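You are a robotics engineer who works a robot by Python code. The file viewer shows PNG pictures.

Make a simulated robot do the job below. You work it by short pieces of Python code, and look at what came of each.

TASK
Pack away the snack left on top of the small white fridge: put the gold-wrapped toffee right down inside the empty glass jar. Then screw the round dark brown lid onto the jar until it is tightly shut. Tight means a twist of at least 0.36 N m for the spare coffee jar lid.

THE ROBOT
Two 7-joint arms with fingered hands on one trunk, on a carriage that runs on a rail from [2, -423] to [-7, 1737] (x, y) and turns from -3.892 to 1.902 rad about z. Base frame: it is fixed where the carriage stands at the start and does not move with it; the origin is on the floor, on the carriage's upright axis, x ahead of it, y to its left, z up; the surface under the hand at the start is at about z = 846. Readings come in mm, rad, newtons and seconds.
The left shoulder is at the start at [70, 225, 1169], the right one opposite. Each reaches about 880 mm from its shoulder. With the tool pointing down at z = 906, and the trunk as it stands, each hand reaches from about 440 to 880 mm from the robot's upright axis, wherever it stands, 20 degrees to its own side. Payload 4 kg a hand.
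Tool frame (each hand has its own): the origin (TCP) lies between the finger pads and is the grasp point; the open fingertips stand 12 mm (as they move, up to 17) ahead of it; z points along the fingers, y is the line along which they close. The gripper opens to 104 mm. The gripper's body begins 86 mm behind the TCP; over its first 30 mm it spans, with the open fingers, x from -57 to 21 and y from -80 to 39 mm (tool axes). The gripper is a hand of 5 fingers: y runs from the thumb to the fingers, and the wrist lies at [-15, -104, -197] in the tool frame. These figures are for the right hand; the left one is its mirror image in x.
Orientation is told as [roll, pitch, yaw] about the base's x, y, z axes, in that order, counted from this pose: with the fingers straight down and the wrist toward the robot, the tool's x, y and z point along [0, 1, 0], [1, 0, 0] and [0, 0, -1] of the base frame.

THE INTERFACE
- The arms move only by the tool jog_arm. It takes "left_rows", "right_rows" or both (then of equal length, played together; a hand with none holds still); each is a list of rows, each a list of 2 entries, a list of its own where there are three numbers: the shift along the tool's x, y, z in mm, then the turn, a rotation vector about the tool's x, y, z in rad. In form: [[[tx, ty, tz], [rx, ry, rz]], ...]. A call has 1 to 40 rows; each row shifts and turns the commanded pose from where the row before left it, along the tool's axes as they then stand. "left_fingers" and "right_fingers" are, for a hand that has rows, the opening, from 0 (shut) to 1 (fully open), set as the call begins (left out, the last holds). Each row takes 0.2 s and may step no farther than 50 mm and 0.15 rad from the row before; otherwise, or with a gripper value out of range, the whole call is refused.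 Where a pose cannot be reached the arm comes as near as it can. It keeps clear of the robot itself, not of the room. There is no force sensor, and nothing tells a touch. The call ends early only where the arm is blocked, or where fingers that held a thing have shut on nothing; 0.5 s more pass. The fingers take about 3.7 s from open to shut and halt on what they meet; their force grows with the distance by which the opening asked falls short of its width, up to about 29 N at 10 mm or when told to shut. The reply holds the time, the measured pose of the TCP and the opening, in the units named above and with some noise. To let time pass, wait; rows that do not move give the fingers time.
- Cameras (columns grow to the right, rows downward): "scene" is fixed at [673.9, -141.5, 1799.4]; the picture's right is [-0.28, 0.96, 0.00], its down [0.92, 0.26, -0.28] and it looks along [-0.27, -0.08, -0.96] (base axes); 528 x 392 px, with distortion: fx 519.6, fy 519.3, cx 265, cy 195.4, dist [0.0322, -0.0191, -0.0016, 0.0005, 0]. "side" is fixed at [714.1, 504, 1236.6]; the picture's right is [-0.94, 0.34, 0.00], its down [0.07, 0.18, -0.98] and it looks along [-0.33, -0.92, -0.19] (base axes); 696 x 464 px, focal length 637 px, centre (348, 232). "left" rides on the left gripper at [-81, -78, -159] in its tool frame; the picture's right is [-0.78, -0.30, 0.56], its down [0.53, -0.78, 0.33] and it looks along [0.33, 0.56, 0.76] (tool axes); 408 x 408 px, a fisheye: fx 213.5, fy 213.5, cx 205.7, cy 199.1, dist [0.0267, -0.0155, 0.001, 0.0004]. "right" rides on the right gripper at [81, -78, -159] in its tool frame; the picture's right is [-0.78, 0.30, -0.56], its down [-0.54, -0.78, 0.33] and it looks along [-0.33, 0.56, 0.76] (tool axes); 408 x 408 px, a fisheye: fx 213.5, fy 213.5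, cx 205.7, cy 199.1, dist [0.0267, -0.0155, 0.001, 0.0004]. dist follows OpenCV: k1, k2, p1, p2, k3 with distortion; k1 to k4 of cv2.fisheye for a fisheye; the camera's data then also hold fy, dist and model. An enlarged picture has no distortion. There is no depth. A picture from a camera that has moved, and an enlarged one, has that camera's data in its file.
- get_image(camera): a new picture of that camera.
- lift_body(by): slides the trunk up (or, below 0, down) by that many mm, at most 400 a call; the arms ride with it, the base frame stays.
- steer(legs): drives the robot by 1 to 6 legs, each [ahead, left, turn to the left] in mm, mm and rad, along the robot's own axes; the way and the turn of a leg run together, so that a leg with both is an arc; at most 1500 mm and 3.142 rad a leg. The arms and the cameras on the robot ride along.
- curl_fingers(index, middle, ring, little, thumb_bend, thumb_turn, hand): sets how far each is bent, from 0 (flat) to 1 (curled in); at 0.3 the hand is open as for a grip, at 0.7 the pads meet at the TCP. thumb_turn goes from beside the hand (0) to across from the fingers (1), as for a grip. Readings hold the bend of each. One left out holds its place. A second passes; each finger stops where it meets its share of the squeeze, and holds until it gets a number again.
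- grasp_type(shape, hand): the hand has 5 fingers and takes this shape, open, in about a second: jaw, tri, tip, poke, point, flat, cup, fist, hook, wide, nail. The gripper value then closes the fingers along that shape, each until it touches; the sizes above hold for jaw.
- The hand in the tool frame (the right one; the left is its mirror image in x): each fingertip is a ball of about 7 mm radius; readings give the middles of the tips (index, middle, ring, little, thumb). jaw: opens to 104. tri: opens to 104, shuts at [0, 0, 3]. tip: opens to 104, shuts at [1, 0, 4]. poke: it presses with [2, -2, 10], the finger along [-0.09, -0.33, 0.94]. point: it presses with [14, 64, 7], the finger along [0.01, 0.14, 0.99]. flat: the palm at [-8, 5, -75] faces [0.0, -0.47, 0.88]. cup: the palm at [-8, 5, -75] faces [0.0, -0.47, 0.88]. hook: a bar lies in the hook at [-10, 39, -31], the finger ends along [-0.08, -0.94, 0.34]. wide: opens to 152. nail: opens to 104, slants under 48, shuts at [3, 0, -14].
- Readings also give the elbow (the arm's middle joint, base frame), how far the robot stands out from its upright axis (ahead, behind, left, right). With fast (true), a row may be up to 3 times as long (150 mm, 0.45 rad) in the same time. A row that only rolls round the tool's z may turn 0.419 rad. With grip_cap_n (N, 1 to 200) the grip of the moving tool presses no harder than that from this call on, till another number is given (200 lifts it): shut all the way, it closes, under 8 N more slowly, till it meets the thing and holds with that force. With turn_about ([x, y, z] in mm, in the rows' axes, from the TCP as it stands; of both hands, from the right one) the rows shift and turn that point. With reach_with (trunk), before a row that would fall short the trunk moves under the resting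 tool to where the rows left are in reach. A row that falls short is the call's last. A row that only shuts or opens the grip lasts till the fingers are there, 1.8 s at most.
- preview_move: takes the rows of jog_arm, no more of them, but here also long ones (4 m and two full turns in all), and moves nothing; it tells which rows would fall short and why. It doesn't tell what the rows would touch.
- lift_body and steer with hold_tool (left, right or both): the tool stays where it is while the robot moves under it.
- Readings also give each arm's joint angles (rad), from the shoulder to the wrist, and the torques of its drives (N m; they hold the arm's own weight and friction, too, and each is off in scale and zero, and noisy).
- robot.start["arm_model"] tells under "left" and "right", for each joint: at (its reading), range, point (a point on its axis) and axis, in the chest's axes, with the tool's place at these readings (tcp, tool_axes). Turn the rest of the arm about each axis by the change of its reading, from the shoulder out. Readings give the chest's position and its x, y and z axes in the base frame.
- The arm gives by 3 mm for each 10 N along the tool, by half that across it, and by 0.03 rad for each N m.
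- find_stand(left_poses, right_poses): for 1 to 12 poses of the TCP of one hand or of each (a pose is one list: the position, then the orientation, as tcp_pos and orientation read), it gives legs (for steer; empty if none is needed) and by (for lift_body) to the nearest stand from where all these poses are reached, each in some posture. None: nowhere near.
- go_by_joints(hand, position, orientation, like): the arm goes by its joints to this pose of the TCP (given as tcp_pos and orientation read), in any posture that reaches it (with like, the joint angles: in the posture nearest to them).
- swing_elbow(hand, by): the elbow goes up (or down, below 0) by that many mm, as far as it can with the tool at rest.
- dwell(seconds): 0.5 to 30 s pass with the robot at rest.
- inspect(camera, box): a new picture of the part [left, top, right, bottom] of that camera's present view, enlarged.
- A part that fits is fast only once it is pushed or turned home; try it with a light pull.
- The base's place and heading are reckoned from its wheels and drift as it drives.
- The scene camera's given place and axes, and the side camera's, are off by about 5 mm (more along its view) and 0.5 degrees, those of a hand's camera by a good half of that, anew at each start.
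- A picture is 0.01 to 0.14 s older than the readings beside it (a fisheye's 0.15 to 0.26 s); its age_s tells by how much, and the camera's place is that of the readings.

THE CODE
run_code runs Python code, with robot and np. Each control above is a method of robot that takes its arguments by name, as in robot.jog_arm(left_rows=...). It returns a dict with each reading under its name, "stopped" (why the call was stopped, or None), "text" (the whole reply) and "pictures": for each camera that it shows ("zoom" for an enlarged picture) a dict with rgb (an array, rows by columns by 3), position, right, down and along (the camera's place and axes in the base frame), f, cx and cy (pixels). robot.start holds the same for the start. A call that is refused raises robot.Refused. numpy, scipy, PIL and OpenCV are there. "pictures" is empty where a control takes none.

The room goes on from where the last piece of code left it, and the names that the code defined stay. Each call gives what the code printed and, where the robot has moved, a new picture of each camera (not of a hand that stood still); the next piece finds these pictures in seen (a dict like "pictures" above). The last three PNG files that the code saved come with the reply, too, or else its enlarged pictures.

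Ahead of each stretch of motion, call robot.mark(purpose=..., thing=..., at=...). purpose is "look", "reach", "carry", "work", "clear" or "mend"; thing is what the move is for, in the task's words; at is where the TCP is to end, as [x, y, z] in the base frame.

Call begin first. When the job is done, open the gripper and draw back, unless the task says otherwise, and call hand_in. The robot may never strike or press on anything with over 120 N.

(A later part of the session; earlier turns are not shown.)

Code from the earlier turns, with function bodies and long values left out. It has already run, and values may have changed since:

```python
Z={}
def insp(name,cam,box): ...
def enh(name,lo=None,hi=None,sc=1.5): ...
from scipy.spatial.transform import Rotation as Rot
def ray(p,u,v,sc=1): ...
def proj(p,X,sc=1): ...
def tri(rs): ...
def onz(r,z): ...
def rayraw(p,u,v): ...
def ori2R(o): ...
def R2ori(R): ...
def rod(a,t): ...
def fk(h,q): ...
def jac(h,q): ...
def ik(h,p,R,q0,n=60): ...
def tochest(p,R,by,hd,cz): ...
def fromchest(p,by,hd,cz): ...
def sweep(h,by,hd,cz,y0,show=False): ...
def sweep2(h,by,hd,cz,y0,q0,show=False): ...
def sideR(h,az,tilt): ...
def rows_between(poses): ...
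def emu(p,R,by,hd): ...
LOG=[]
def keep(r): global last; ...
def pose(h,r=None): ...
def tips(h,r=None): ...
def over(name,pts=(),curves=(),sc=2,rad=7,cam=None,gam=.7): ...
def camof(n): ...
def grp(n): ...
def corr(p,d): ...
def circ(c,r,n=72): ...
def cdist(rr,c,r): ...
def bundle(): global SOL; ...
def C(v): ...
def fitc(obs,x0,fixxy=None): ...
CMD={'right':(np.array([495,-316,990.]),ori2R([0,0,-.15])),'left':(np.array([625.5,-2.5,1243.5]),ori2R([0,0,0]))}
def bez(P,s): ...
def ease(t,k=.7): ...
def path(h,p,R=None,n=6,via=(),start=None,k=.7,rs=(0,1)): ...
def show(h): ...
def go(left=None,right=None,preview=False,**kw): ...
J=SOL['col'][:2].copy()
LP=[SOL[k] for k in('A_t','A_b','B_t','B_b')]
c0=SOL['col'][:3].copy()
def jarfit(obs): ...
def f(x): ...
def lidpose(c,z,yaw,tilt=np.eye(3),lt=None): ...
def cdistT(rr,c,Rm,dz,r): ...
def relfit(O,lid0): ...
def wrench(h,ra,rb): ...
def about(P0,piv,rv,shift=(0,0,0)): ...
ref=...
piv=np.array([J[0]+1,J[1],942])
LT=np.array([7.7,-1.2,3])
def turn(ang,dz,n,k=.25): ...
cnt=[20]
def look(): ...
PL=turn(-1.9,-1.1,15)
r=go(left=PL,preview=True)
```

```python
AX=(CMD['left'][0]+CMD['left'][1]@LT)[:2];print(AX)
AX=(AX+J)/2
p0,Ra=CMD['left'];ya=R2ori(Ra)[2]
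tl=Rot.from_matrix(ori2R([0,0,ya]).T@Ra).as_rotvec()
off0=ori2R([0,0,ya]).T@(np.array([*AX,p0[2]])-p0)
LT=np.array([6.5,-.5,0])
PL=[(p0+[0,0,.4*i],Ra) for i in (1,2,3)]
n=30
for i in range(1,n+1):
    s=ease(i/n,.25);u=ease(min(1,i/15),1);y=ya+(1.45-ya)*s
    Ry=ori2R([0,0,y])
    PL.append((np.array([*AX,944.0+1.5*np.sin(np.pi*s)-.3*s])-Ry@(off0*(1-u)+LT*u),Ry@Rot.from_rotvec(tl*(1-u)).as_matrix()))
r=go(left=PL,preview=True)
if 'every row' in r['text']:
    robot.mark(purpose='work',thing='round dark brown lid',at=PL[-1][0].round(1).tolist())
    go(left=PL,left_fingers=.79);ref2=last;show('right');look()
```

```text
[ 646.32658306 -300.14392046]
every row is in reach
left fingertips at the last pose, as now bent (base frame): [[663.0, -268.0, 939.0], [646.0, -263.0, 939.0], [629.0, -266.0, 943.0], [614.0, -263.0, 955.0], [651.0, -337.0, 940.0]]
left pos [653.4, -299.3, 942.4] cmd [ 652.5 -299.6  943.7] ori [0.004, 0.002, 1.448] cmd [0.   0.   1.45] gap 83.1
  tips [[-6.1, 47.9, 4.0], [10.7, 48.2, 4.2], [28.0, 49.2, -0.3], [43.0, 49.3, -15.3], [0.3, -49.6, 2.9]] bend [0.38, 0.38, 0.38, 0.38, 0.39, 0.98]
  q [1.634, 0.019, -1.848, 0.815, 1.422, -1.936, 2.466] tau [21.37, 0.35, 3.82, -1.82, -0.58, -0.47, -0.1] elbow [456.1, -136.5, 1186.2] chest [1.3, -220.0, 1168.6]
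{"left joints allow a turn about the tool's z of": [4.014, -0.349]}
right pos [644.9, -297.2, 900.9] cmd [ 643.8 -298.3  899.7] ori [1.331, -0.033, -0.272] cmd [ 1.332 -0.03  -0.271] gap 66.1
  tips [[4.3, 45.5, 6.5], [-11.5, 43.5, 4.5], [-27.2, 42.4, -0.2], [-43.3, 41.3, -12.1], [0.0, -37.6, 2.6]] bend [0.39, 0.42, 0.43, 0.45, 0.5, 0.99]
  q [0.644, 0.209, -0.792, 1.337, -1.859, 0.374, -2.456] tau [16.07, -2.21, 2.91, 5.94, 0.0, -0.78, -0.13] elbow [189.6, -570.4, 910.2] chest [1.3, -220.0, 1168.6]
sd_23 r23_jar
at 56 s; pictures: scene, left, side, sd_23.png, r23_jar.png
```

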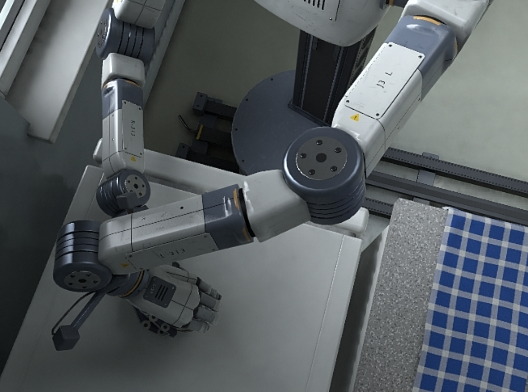

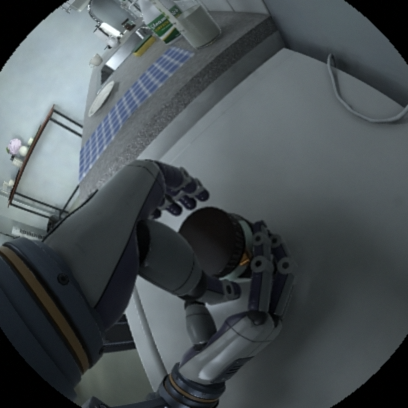

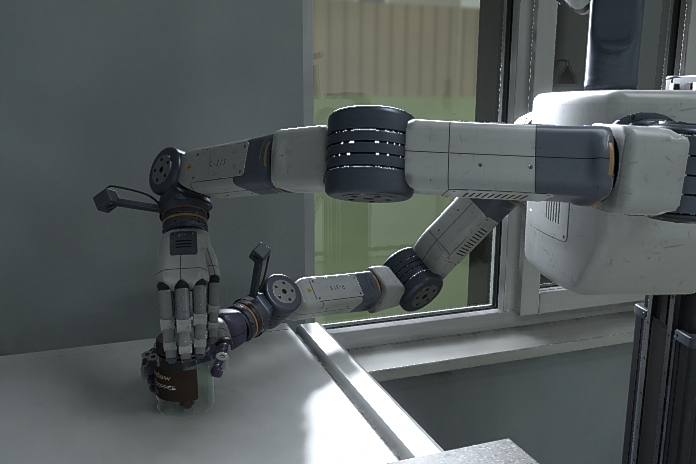

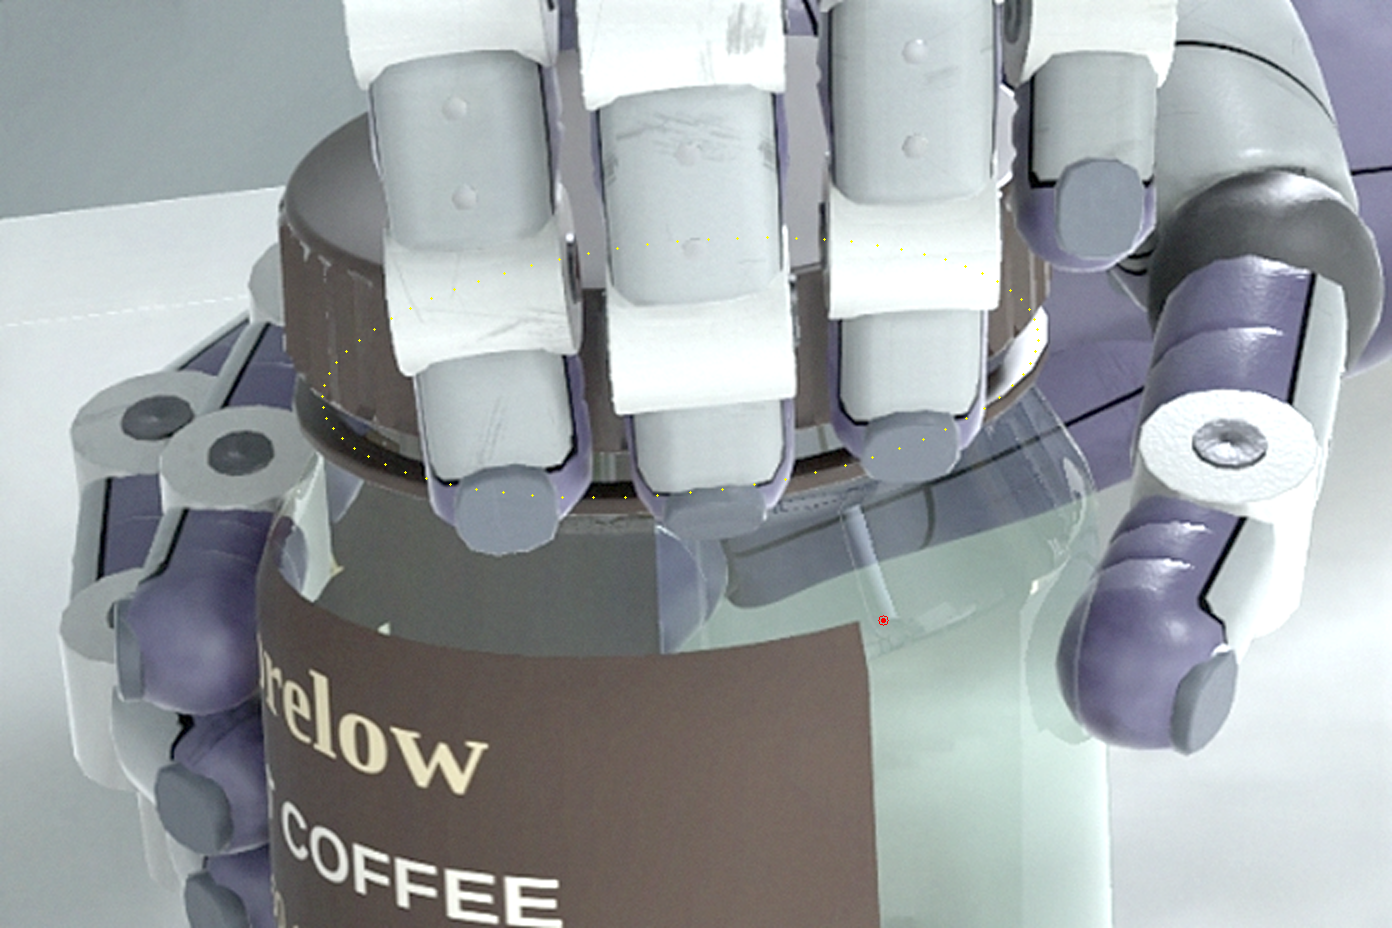

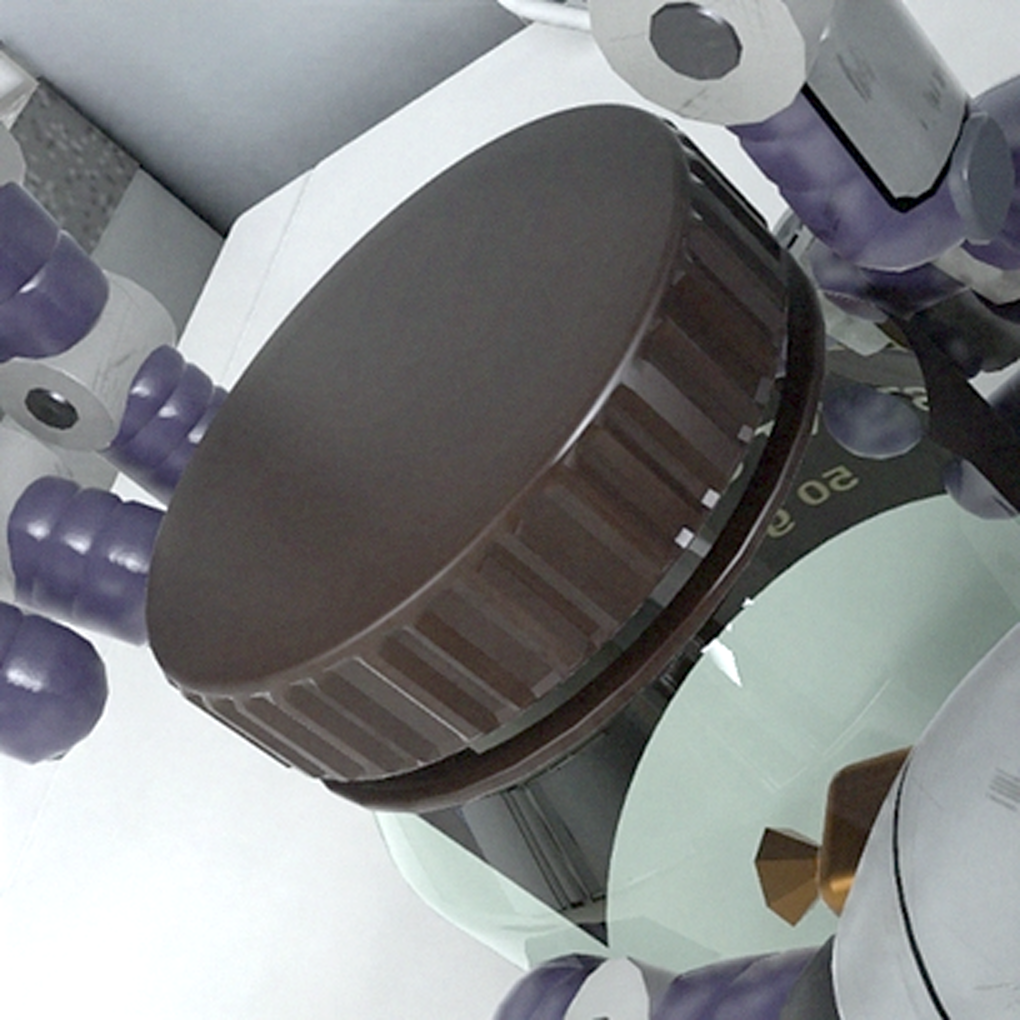

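```python
print([k for k in robot.get_image(camera='side') if k!='pictures'])
go(left=[CMD['left']],left_fingers=0);grip2=last
LT=np.array([7.0,-.6,0]);total=3.8
def brief():
    t=np.array(last['left_fingertips']);print('total',round(total,2),'yaw err',round(last['left_orientation'][2]-R2ori(CMD['left'][1])[2],3),'tauL',last['left_joint torques'][4:],'tauR',last['right_joint torques'],'tipx',t[:,0])
for a,n in[(1.2,10),(.5,4),(.5,4)]:
    go(left=turn(-a,-.6*a,n));total+=a;brief()
    if last['stopped'] or last['left_joint torques'][6]<-.27: break
look()
```

```text
['stopped', 'text', 'taken']
left pos [653.6, -299.2, 942.4] cmd [ 652.5 -299.6  943.7] ori [0.004, 0.002, 1.447] cmd [0.   0.   1.45] gap 52.5
  tips [[-6.2, 35.8, 3.8], [10.6, 38.1, 3.5], [27.7, 32.1, 0.0], [42.4, 32.3, -12.0], [-0.6, -35.3, 3.2]] bend [0.48, 0.46, 0.51, 0.52, 0.53, 0.99]
  q [1.634, 0.021, -1.848, 0.817, 1.421, -1.934, 2.466] tau [21.97, 1.07, 3.48, -1.73, -0.56, -0.6, 0.06] elbow [455.7, -136.1, 1185.4] chest [1.2, -220.0, 1168.6]
{"left joints allow a turn about the tool's z of": [4.014, -0.349]}
left pos [650.0, -306.5, 942.2] cmd [ 647.8 -306.   943. ] ori [0.0, -0.004, 0.275] cmd [0.   0.   0.25] gap 51.0
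  tips [[-6.2, 35.8, 3.8], [12.0, 38.2, 4.4], [27.9, 31.3, 0.7], [42.4, 32.3, -12.0], [-5.6, -35.7, 2.8]] bend [0.48, 0.46, 0.52, 0.52, 0.55, 0.98]
  q [1.763, 0.356, -1.932, 1.513, 1.115, -1.407, 1.812] tau [18.69, -1.47, 6.79, -0.34, -0.5, 1.1, -0.44] elbow [471.0, -21.6, 1221.4] chest [0.5, -218.8, 1167.0]
{"left joints allow a turn about the tool's z of": [2.793, -1.571]}
total 5.0 yaw err 0.025 tauL [-0.5, 1.1, -0.44] tauR [14.35, -3.68, 1.36, 6.07, 0.05, -0.14, -0.13] tipx [-6.2 12.  27.9 42.4 -5.6]
sd_24 r24_jar
at 61 s; pictures: scene, left, side, sd_24.png, r24_jar.png
```

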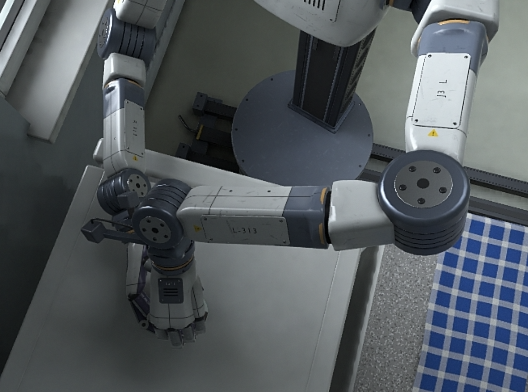

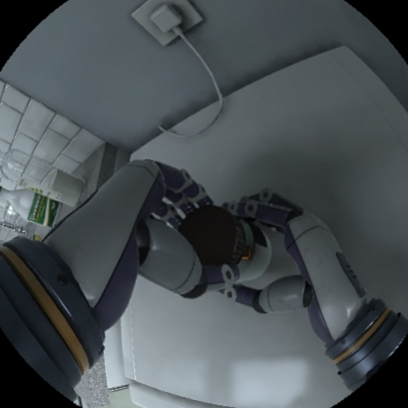

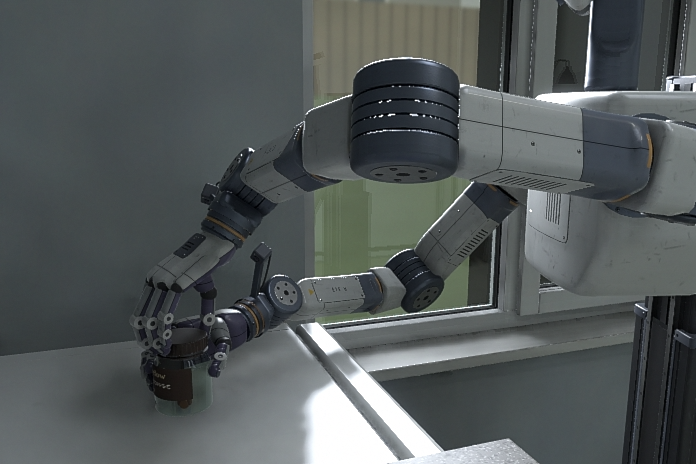

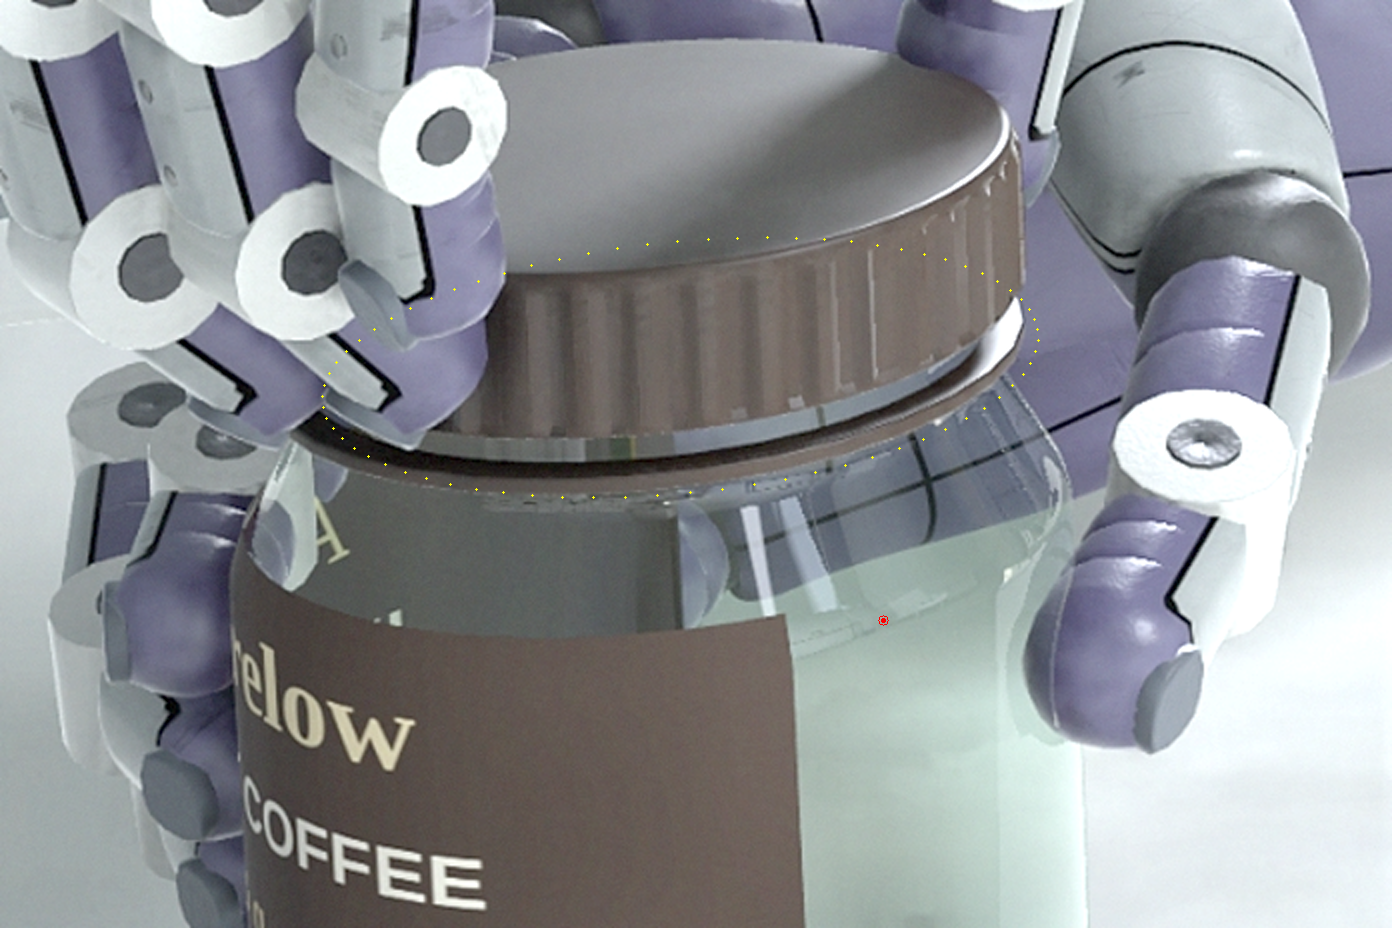

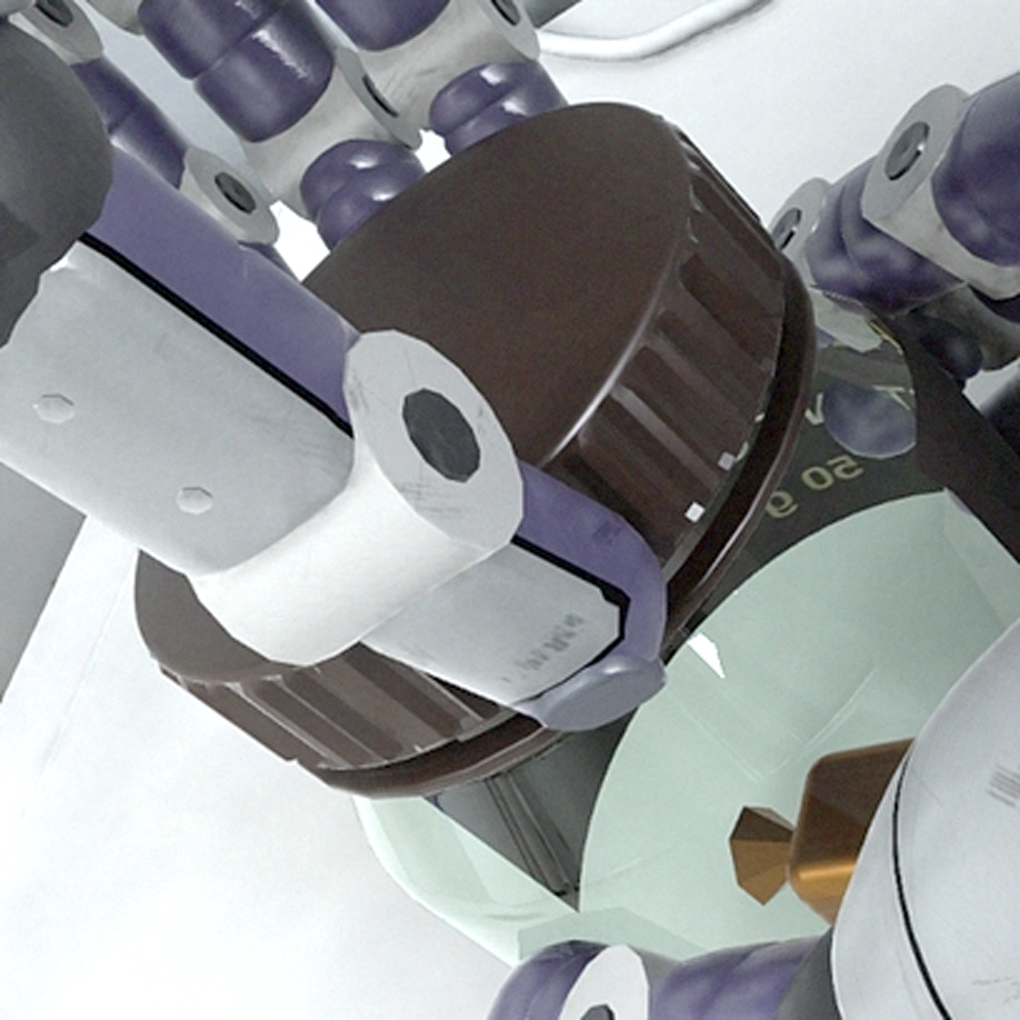

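```python
print('right',wrench('right',ref2,last),wrench('right',grip2,last),wrench('right',ref,last))
def gravreg(h,q):
    p,R,P,A=fk(h,q);g=np.array([0,0,9.81])
    pts=[((P[1]+P[3])/2,3),(P[3],3),((P[3]+P[5])/2,5),(P[5],5),(P[6],7),(p+R@[10,0,-80],7),(p+R@[-81,-78,-159],7)]
    M=np.zeros((7,len(pts)))
    for j,(X,n) in enumerate(pts):
        for i in range(n): M[i,j]=A[i]@np.cross((X-P[i])/1000,g)
    return M
free=[r for r in LOG if r['left_tcp_pos'][2]>960 or r['left_finger_gap']>75]
Am=np.vstack([np.hstack([gravreg('left',r['left_joint angles']),np.eye(7)]) for r in free]);b=np.concatenate([r['left_joint torques'] for r in free])
sg=np.array([.7,.7,.4,.4,.1,.12,.05]);w=np.tile(1/sg,len(free))
x=np.linalg.lstsq(np.vstack([Am*w[:,None],np.diag(np.r_[np.ones(7)*.1,1/sg])]),np.r_[b*w,np.zeros(14)],rcond=None)[0]
print(x.round(2),(Am@x-b).reshape(-1,7).std(0).round(2))
def twist(r):
    q=r['left_joint angles'];d=np.array(r['left_joint torques'])-np.hstack([gravreg('left',q),np.eye(7)])@x
    p,R,P,A=fk('left',q);c=p+R@[7,-.6,3]
    Jm=np.vstack([np.cross(A,c-P).T/1000,A.T]).T/sg[:,None]
    M=np.vstack([Jm,np.diag(1/np.array([10,10,15,.15,.15,3]))]);F=np.linalg.lstsq(M,np.r_[d/sg,np.zeros(6)],rcond=None)[0]
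    Rc=np.array(r['chest axes']).T
    return (Rc@F[:3]).round(1),(Rc@F[3:]).round(2),np.sqrt(np.linalg.inv(M.T@M)[5,5]).round(2)
for r in LOG[-9:]: print(r['t'],twist(r))
```

```text
right (array([-1.5,  2.9, -1.3]), array([-0.05,  0.14, -0.2 ])) (array([ 0.5,  4.3, -3.1]), array([ 0.47, -0.38,  0.46])) (array([-0.1,  2.8, -2.3]), array([ 0.12, -0.  ,  0.25]))
[ 1.4   2.72 -0.65  1.25  0.53  0.57  0.01 -0.06 -0.05 -0.56 -0.03 -0.    0.19 -0.04] [0.35 0.67 0.29 0.44 0.05 0.07 0.06]
38.0 (array([ 0.3, -0.7, -0.7]), array([ 0.08, -0.03, -0.01]), np.float64(0.09))
39.5 (array([  1. ,   0.5, -12.1]), array([-0.  ,  0.01, -0.14]), np.float64(0.09))
41.0 (array([1.1, 0.4, 0.9]), array([-0.1 ,  0.1 ,  0.03]), np.float64(0.09))
42.0 (array([ 2.2, -0.8, -5.2]), array([-0.  ,  0.07, -0.03]), np.float64(0.09))
45.4 (array([ 3.2, -2. , -4.1]), array([-0.01,  0.06, -0.06]), np.float64(0.09))
48.8 (array([ 1.8, -2.4, -5. ]), array([-0.04,  0.06, -0.02]), np.float64(0.09))
56.4 (array([ 0.1,  0.7, -0.2]), array([-0.01,  0.03, -0.08]), np.float64(0.09))
58.4 (array([-0.1,  1.1,  0. ]), array([-0.02,  0.02,  0.11]), np.float64(0.09))
60.9 (array([-0.7, -2.6, -2. ]), array([-0.06,  0.07, -0.64]), np.float64(0.1))
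at 61 s; pictures: none, as the robot has not moved
```

```python
go(left=turn(-.16,0,3));total+=.16;brief();print(twist(last));look()
```

```text
left pos [648.4, -306.7, 943.0] cmd [ 646.7 -306.2  943. ] ori [0.003, -0.006, 0.12] cmd [0.   0.   0.09] gap 49.6
  tips [[-6.5, 34.4, 4.5], [10.9, 39.3, 4.3], [29.5, 33.0, 0.2], [42.4, 32.3, -12.0], [-3.2, -32.7, 3.7]] bend [0.48, 0.46, 0.51, 0.52, 0.55, 0.99]
  q [1.765, 0.403, -1.929, 1.562, 1.084, -1.323, 1.695] tau [18.71, -1.44, 7.52, 0.98, -0.12, 0.93, -0.66] elbow [470.7, -5.3, 1221.7] chest [0.6, -218.9, 1166.9]
{"left joints allow a turn about the tool's z of": [2.618, -1.745]}
total 5.16 yaw err 0.03 tauL [-0.12, 0.93, -0.66] tauR [14.48, -3.7, 2.08, 4.98, 0.08, -0.27, -0.16] tipx [-6.5 10.9 29.5 42.4 -3.2]
(array([-4.5, -0.9,  0.5]), array([-0.08,  0.06, -0.84]), np.float64(0.1))
sd_25 r25_jar
at 62 s; pictures: scene, left, side, sd_25.png, r25_jar.png
```

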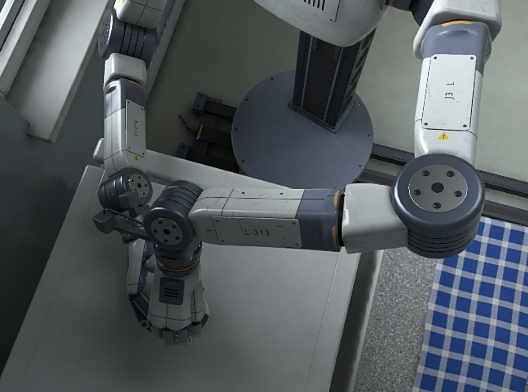

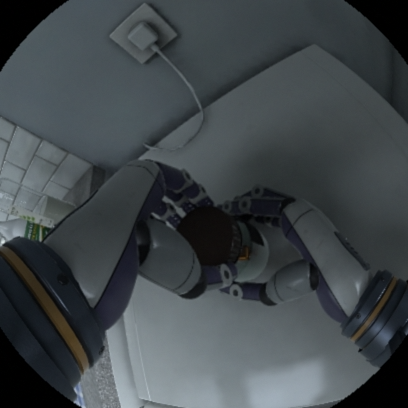

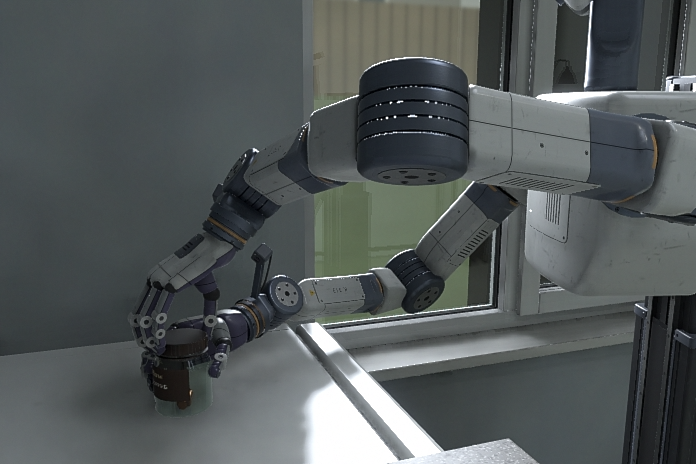

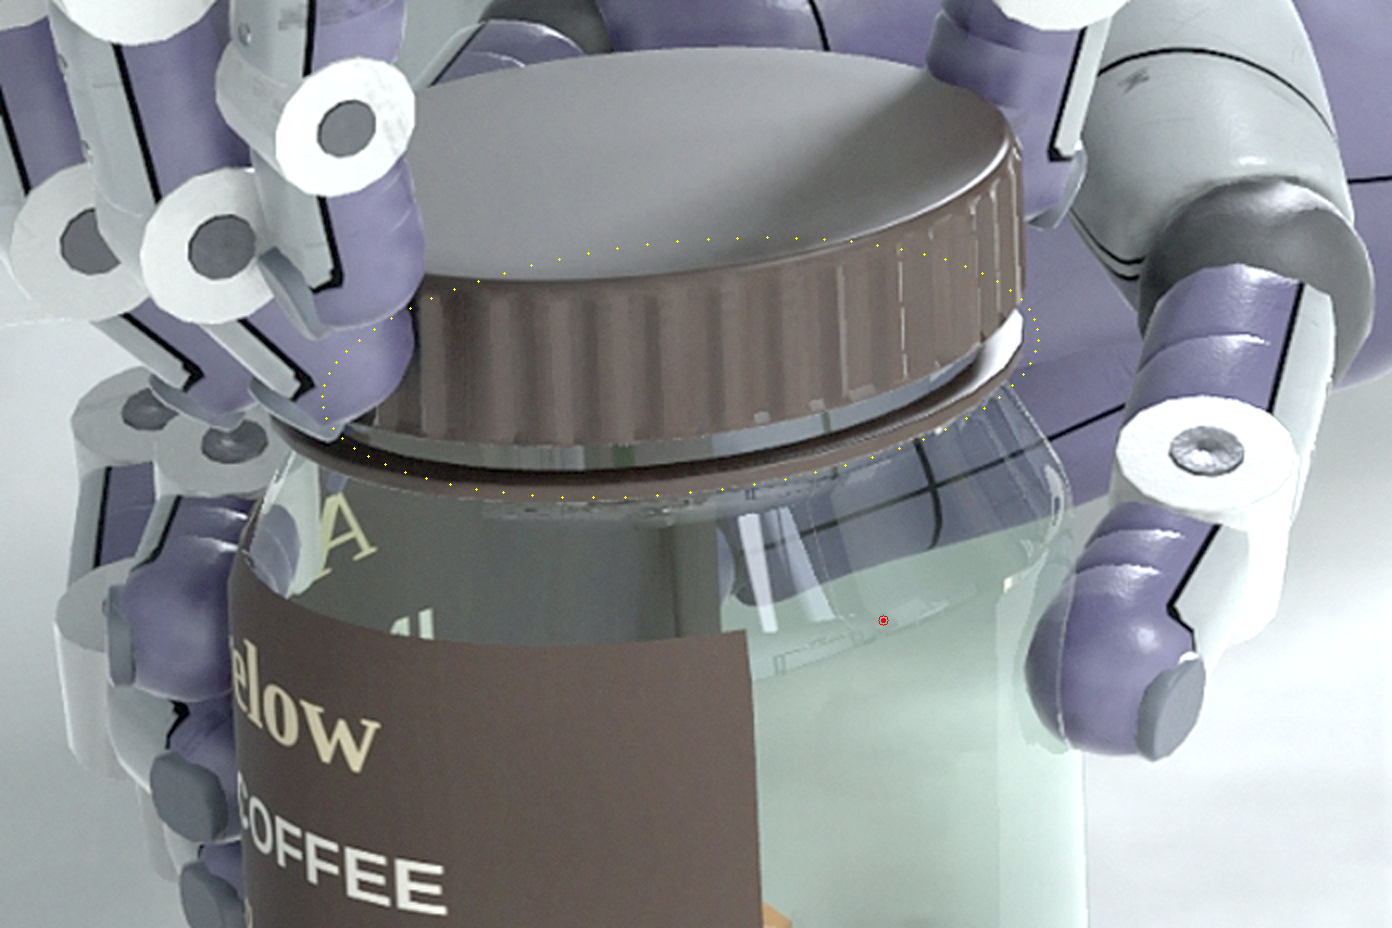

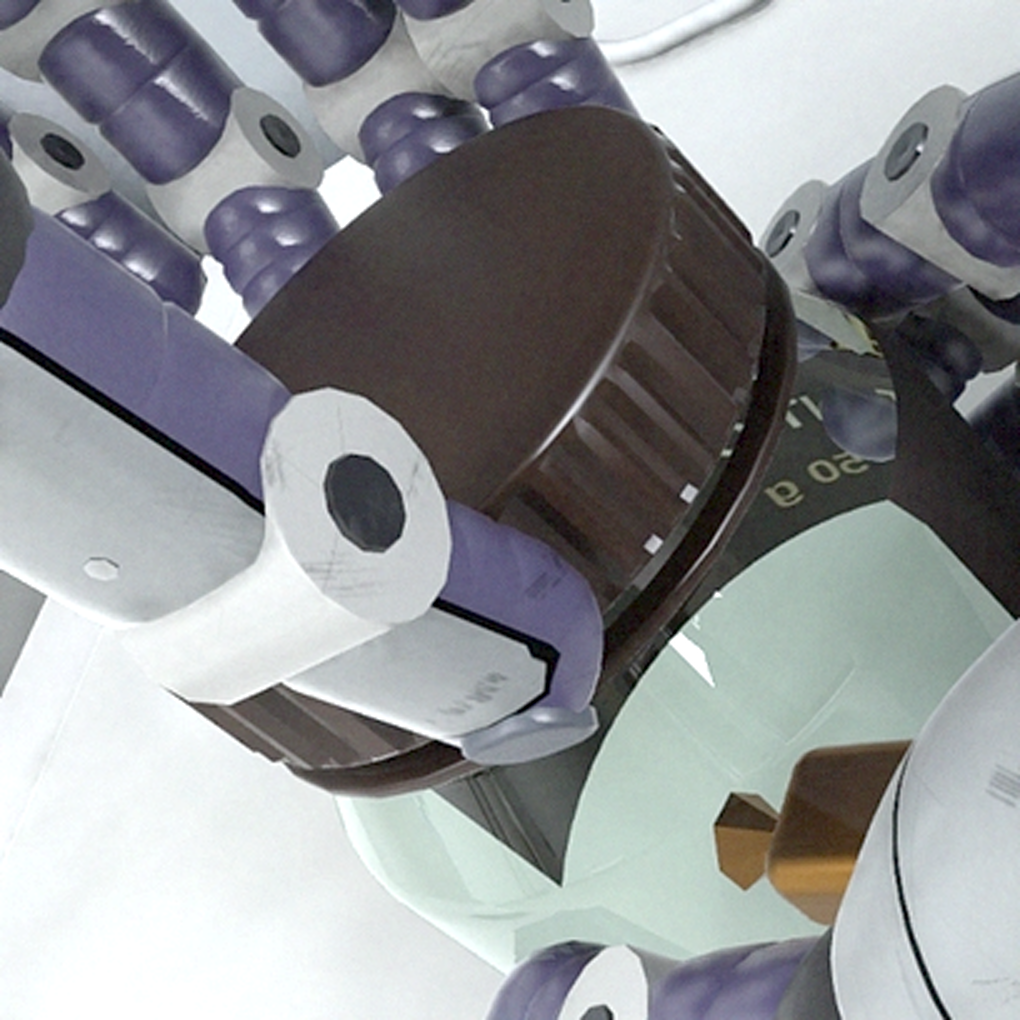

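```python
p0=CMD['left'][0];pe=p0+[-50,110,110]
robot.mark(purpose='clear',thing='round dark brown lid',at=pe.round(1).tolist())
go(left=[CMD['left']]*4+path('left',pe,n=8,via=[p0+[0,0,90]]),left_fingers=.9)
p0,Ra=CMD['right'];pe=p0-Ra[:,2]*125+[0,0,35]
PR=[CMD['right']]*6+path('right',pe,n=8,via=[p0-Ra[:,2]*70])
r=go(right=PR,preview=True)
if 'every row' in r['text'] and not last['stopped']:
    robot.mark(purpose='clear',thing='glass jar',at=pe.round(1).tolist())
    go(right=PR,right_fingers=1.0)
insp('sd_end','side',[135,320,235,425]);over('sd_end',sc=1.7)
insp('rend_jar','right',[130,190,220,290]);over('rend_jar',sc=2)
```

```text
left pos [596.2, -197.0, 1054.3] cmd [ 596.7 -196.2 1053. ] ori [0.002, -0.001, 0.091] cmd [0.   0.   0.09] gap 92.7
  tips [[-5.5, 53.9, 3.8], [11.6, 53.5, 4.1], [27.6, 53.6, -0.4], [42.3, 52.4, -15.8], [-0.1, -55.1, 2.6]] bend [0.34, 0.34, 0.34, 0.36, 0.34, 0.98]
  q [2.021, 0.768, -1.874, 1.953, 1.223, -1.454, 1.578] tau [15.72, -3.27, 6.98, -2.13, -0.72, 0.11, -0.07] elbow [420.9, 121.6, 1277.8] chest [0.9, -220.0, 1170.4]
{"left joints allow a turn about the tool's z of": [3.84, -2.094]}
every row is in reach
right fingertips at the last pose, as now bent (base frame): [[656.0, -420.0, 970.0], [653.0, -425.0, 954.0], [649.0, -432.0, 939.0], [645.0, -447.0, 927.0], [576.0, -402.0, 962.0]]
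right pos [610.4, -413.8, 963.4] cmd [ 610.5 -415.1  964.2] ori [1.332, -0.033, -0.269] cmd [ 1.332 -0.03  -0.271] gap 103.5
  tips [[5.9, 59.0, 4.0], [-11.5, 59.7, 2.1], [-26.4, 58.6, 0.9], [-43.2, 56.4, -18.6], [-0.2, -60.0, 2.5]] bend [0.3, 0.3, 0.3, 0.3, 0.3, 0.97]
  q [0.66, 0.487, -0.686, 1.539, -1.658, 0.513, -2.456] tau [15.85, 1.83, 4.99, 5.3, 0.2, -0.89, -0.1] elbow [152.1, -653.2, 935.0] chest [0.9, -219.8, 1170.4]
{"right joints allow a turn about the tool's z of": [2.618, 0.0]}
sd_end (464, 696, 3) {'position': array([ 714.1,  504. , 1236.6]), 'right': array([-0.9406,  0.3395,  0.    ]), 'down': array([ 0.0656,  0.1818, -0.9811]), 'along': array([-0.3331, -0.9229, -0.1933]), 'f': 2816.8, 'cx': 1068.3, 'cy': -388.9, 'age_s': 0.06}
rend_jar (408, 408, 3) {'position': array([ 495.6, -524.6, 1079.7]), 'right': array([ 0.1102, -0.7847, -0.6101]), 'down': array([-0.6767,  0.3903, -0.6243]), 'along': array([ 0.728 ,  0.4816, -0.488 ]), 'f': 790.3, 'cx': 330.9, 'cy': 35.0, 'age_s': 0.171}
at 70 s; pictures: scene, right, left, side, sd_end.png, rend_jar.png
```

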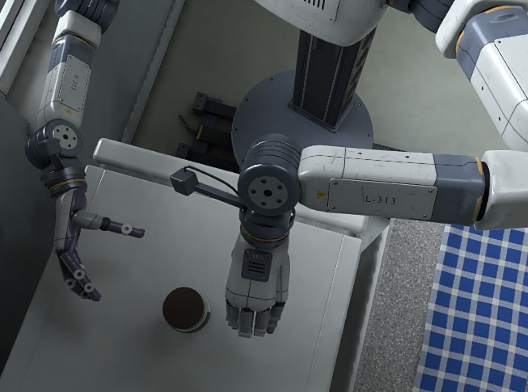

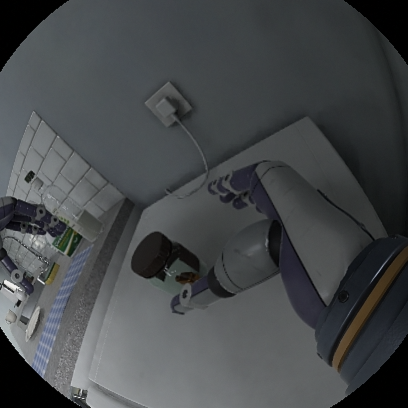

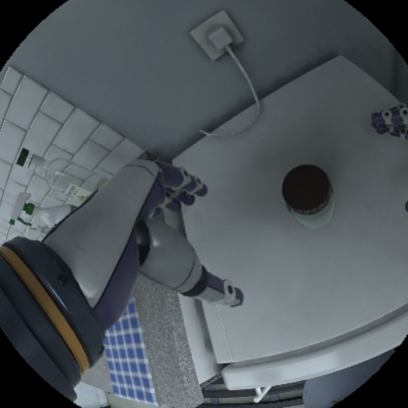

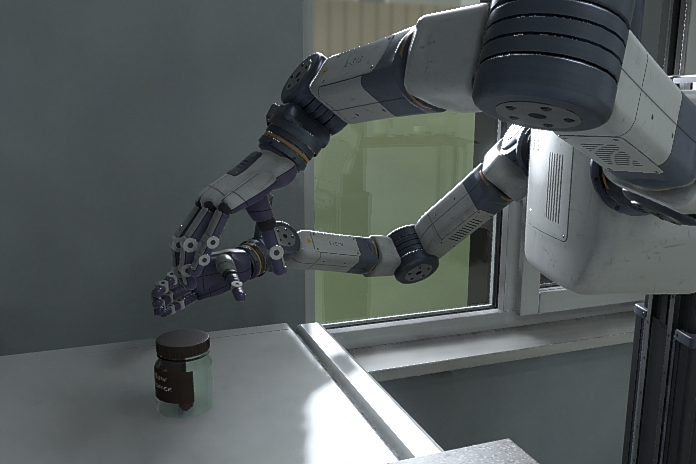

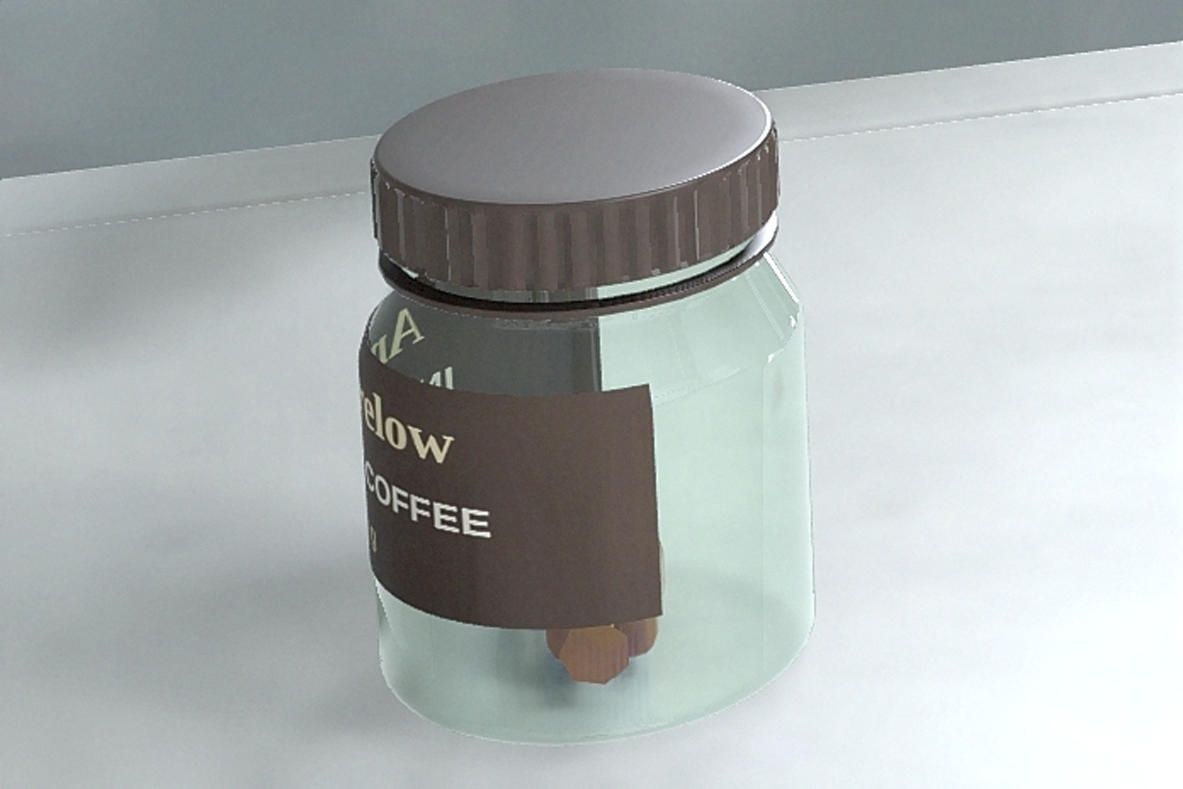

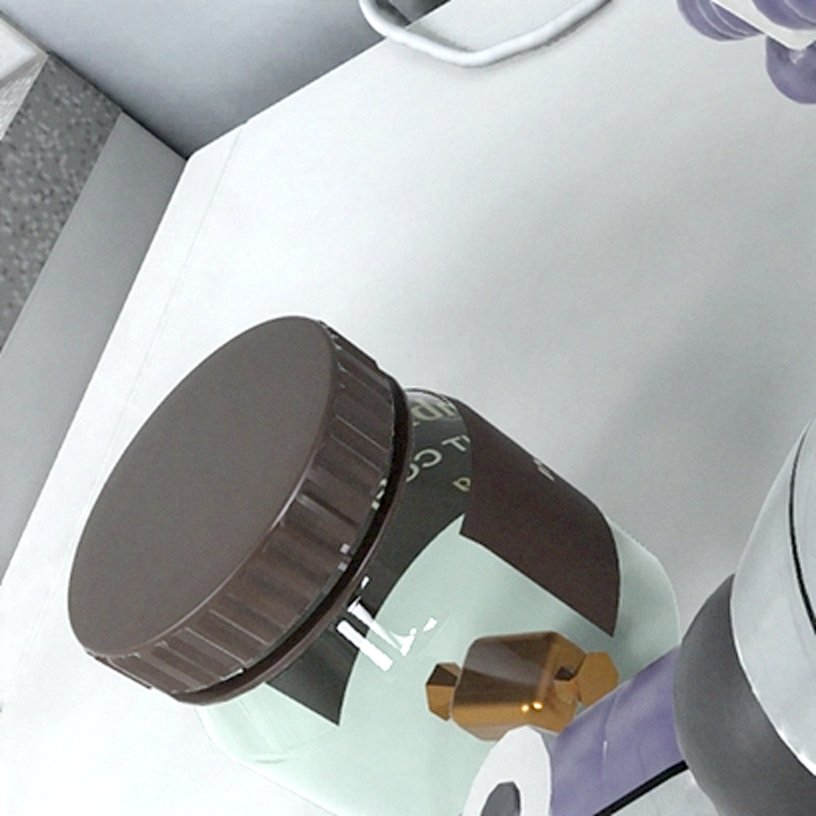

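Request:
hand_in()

```text
Handed in.
```

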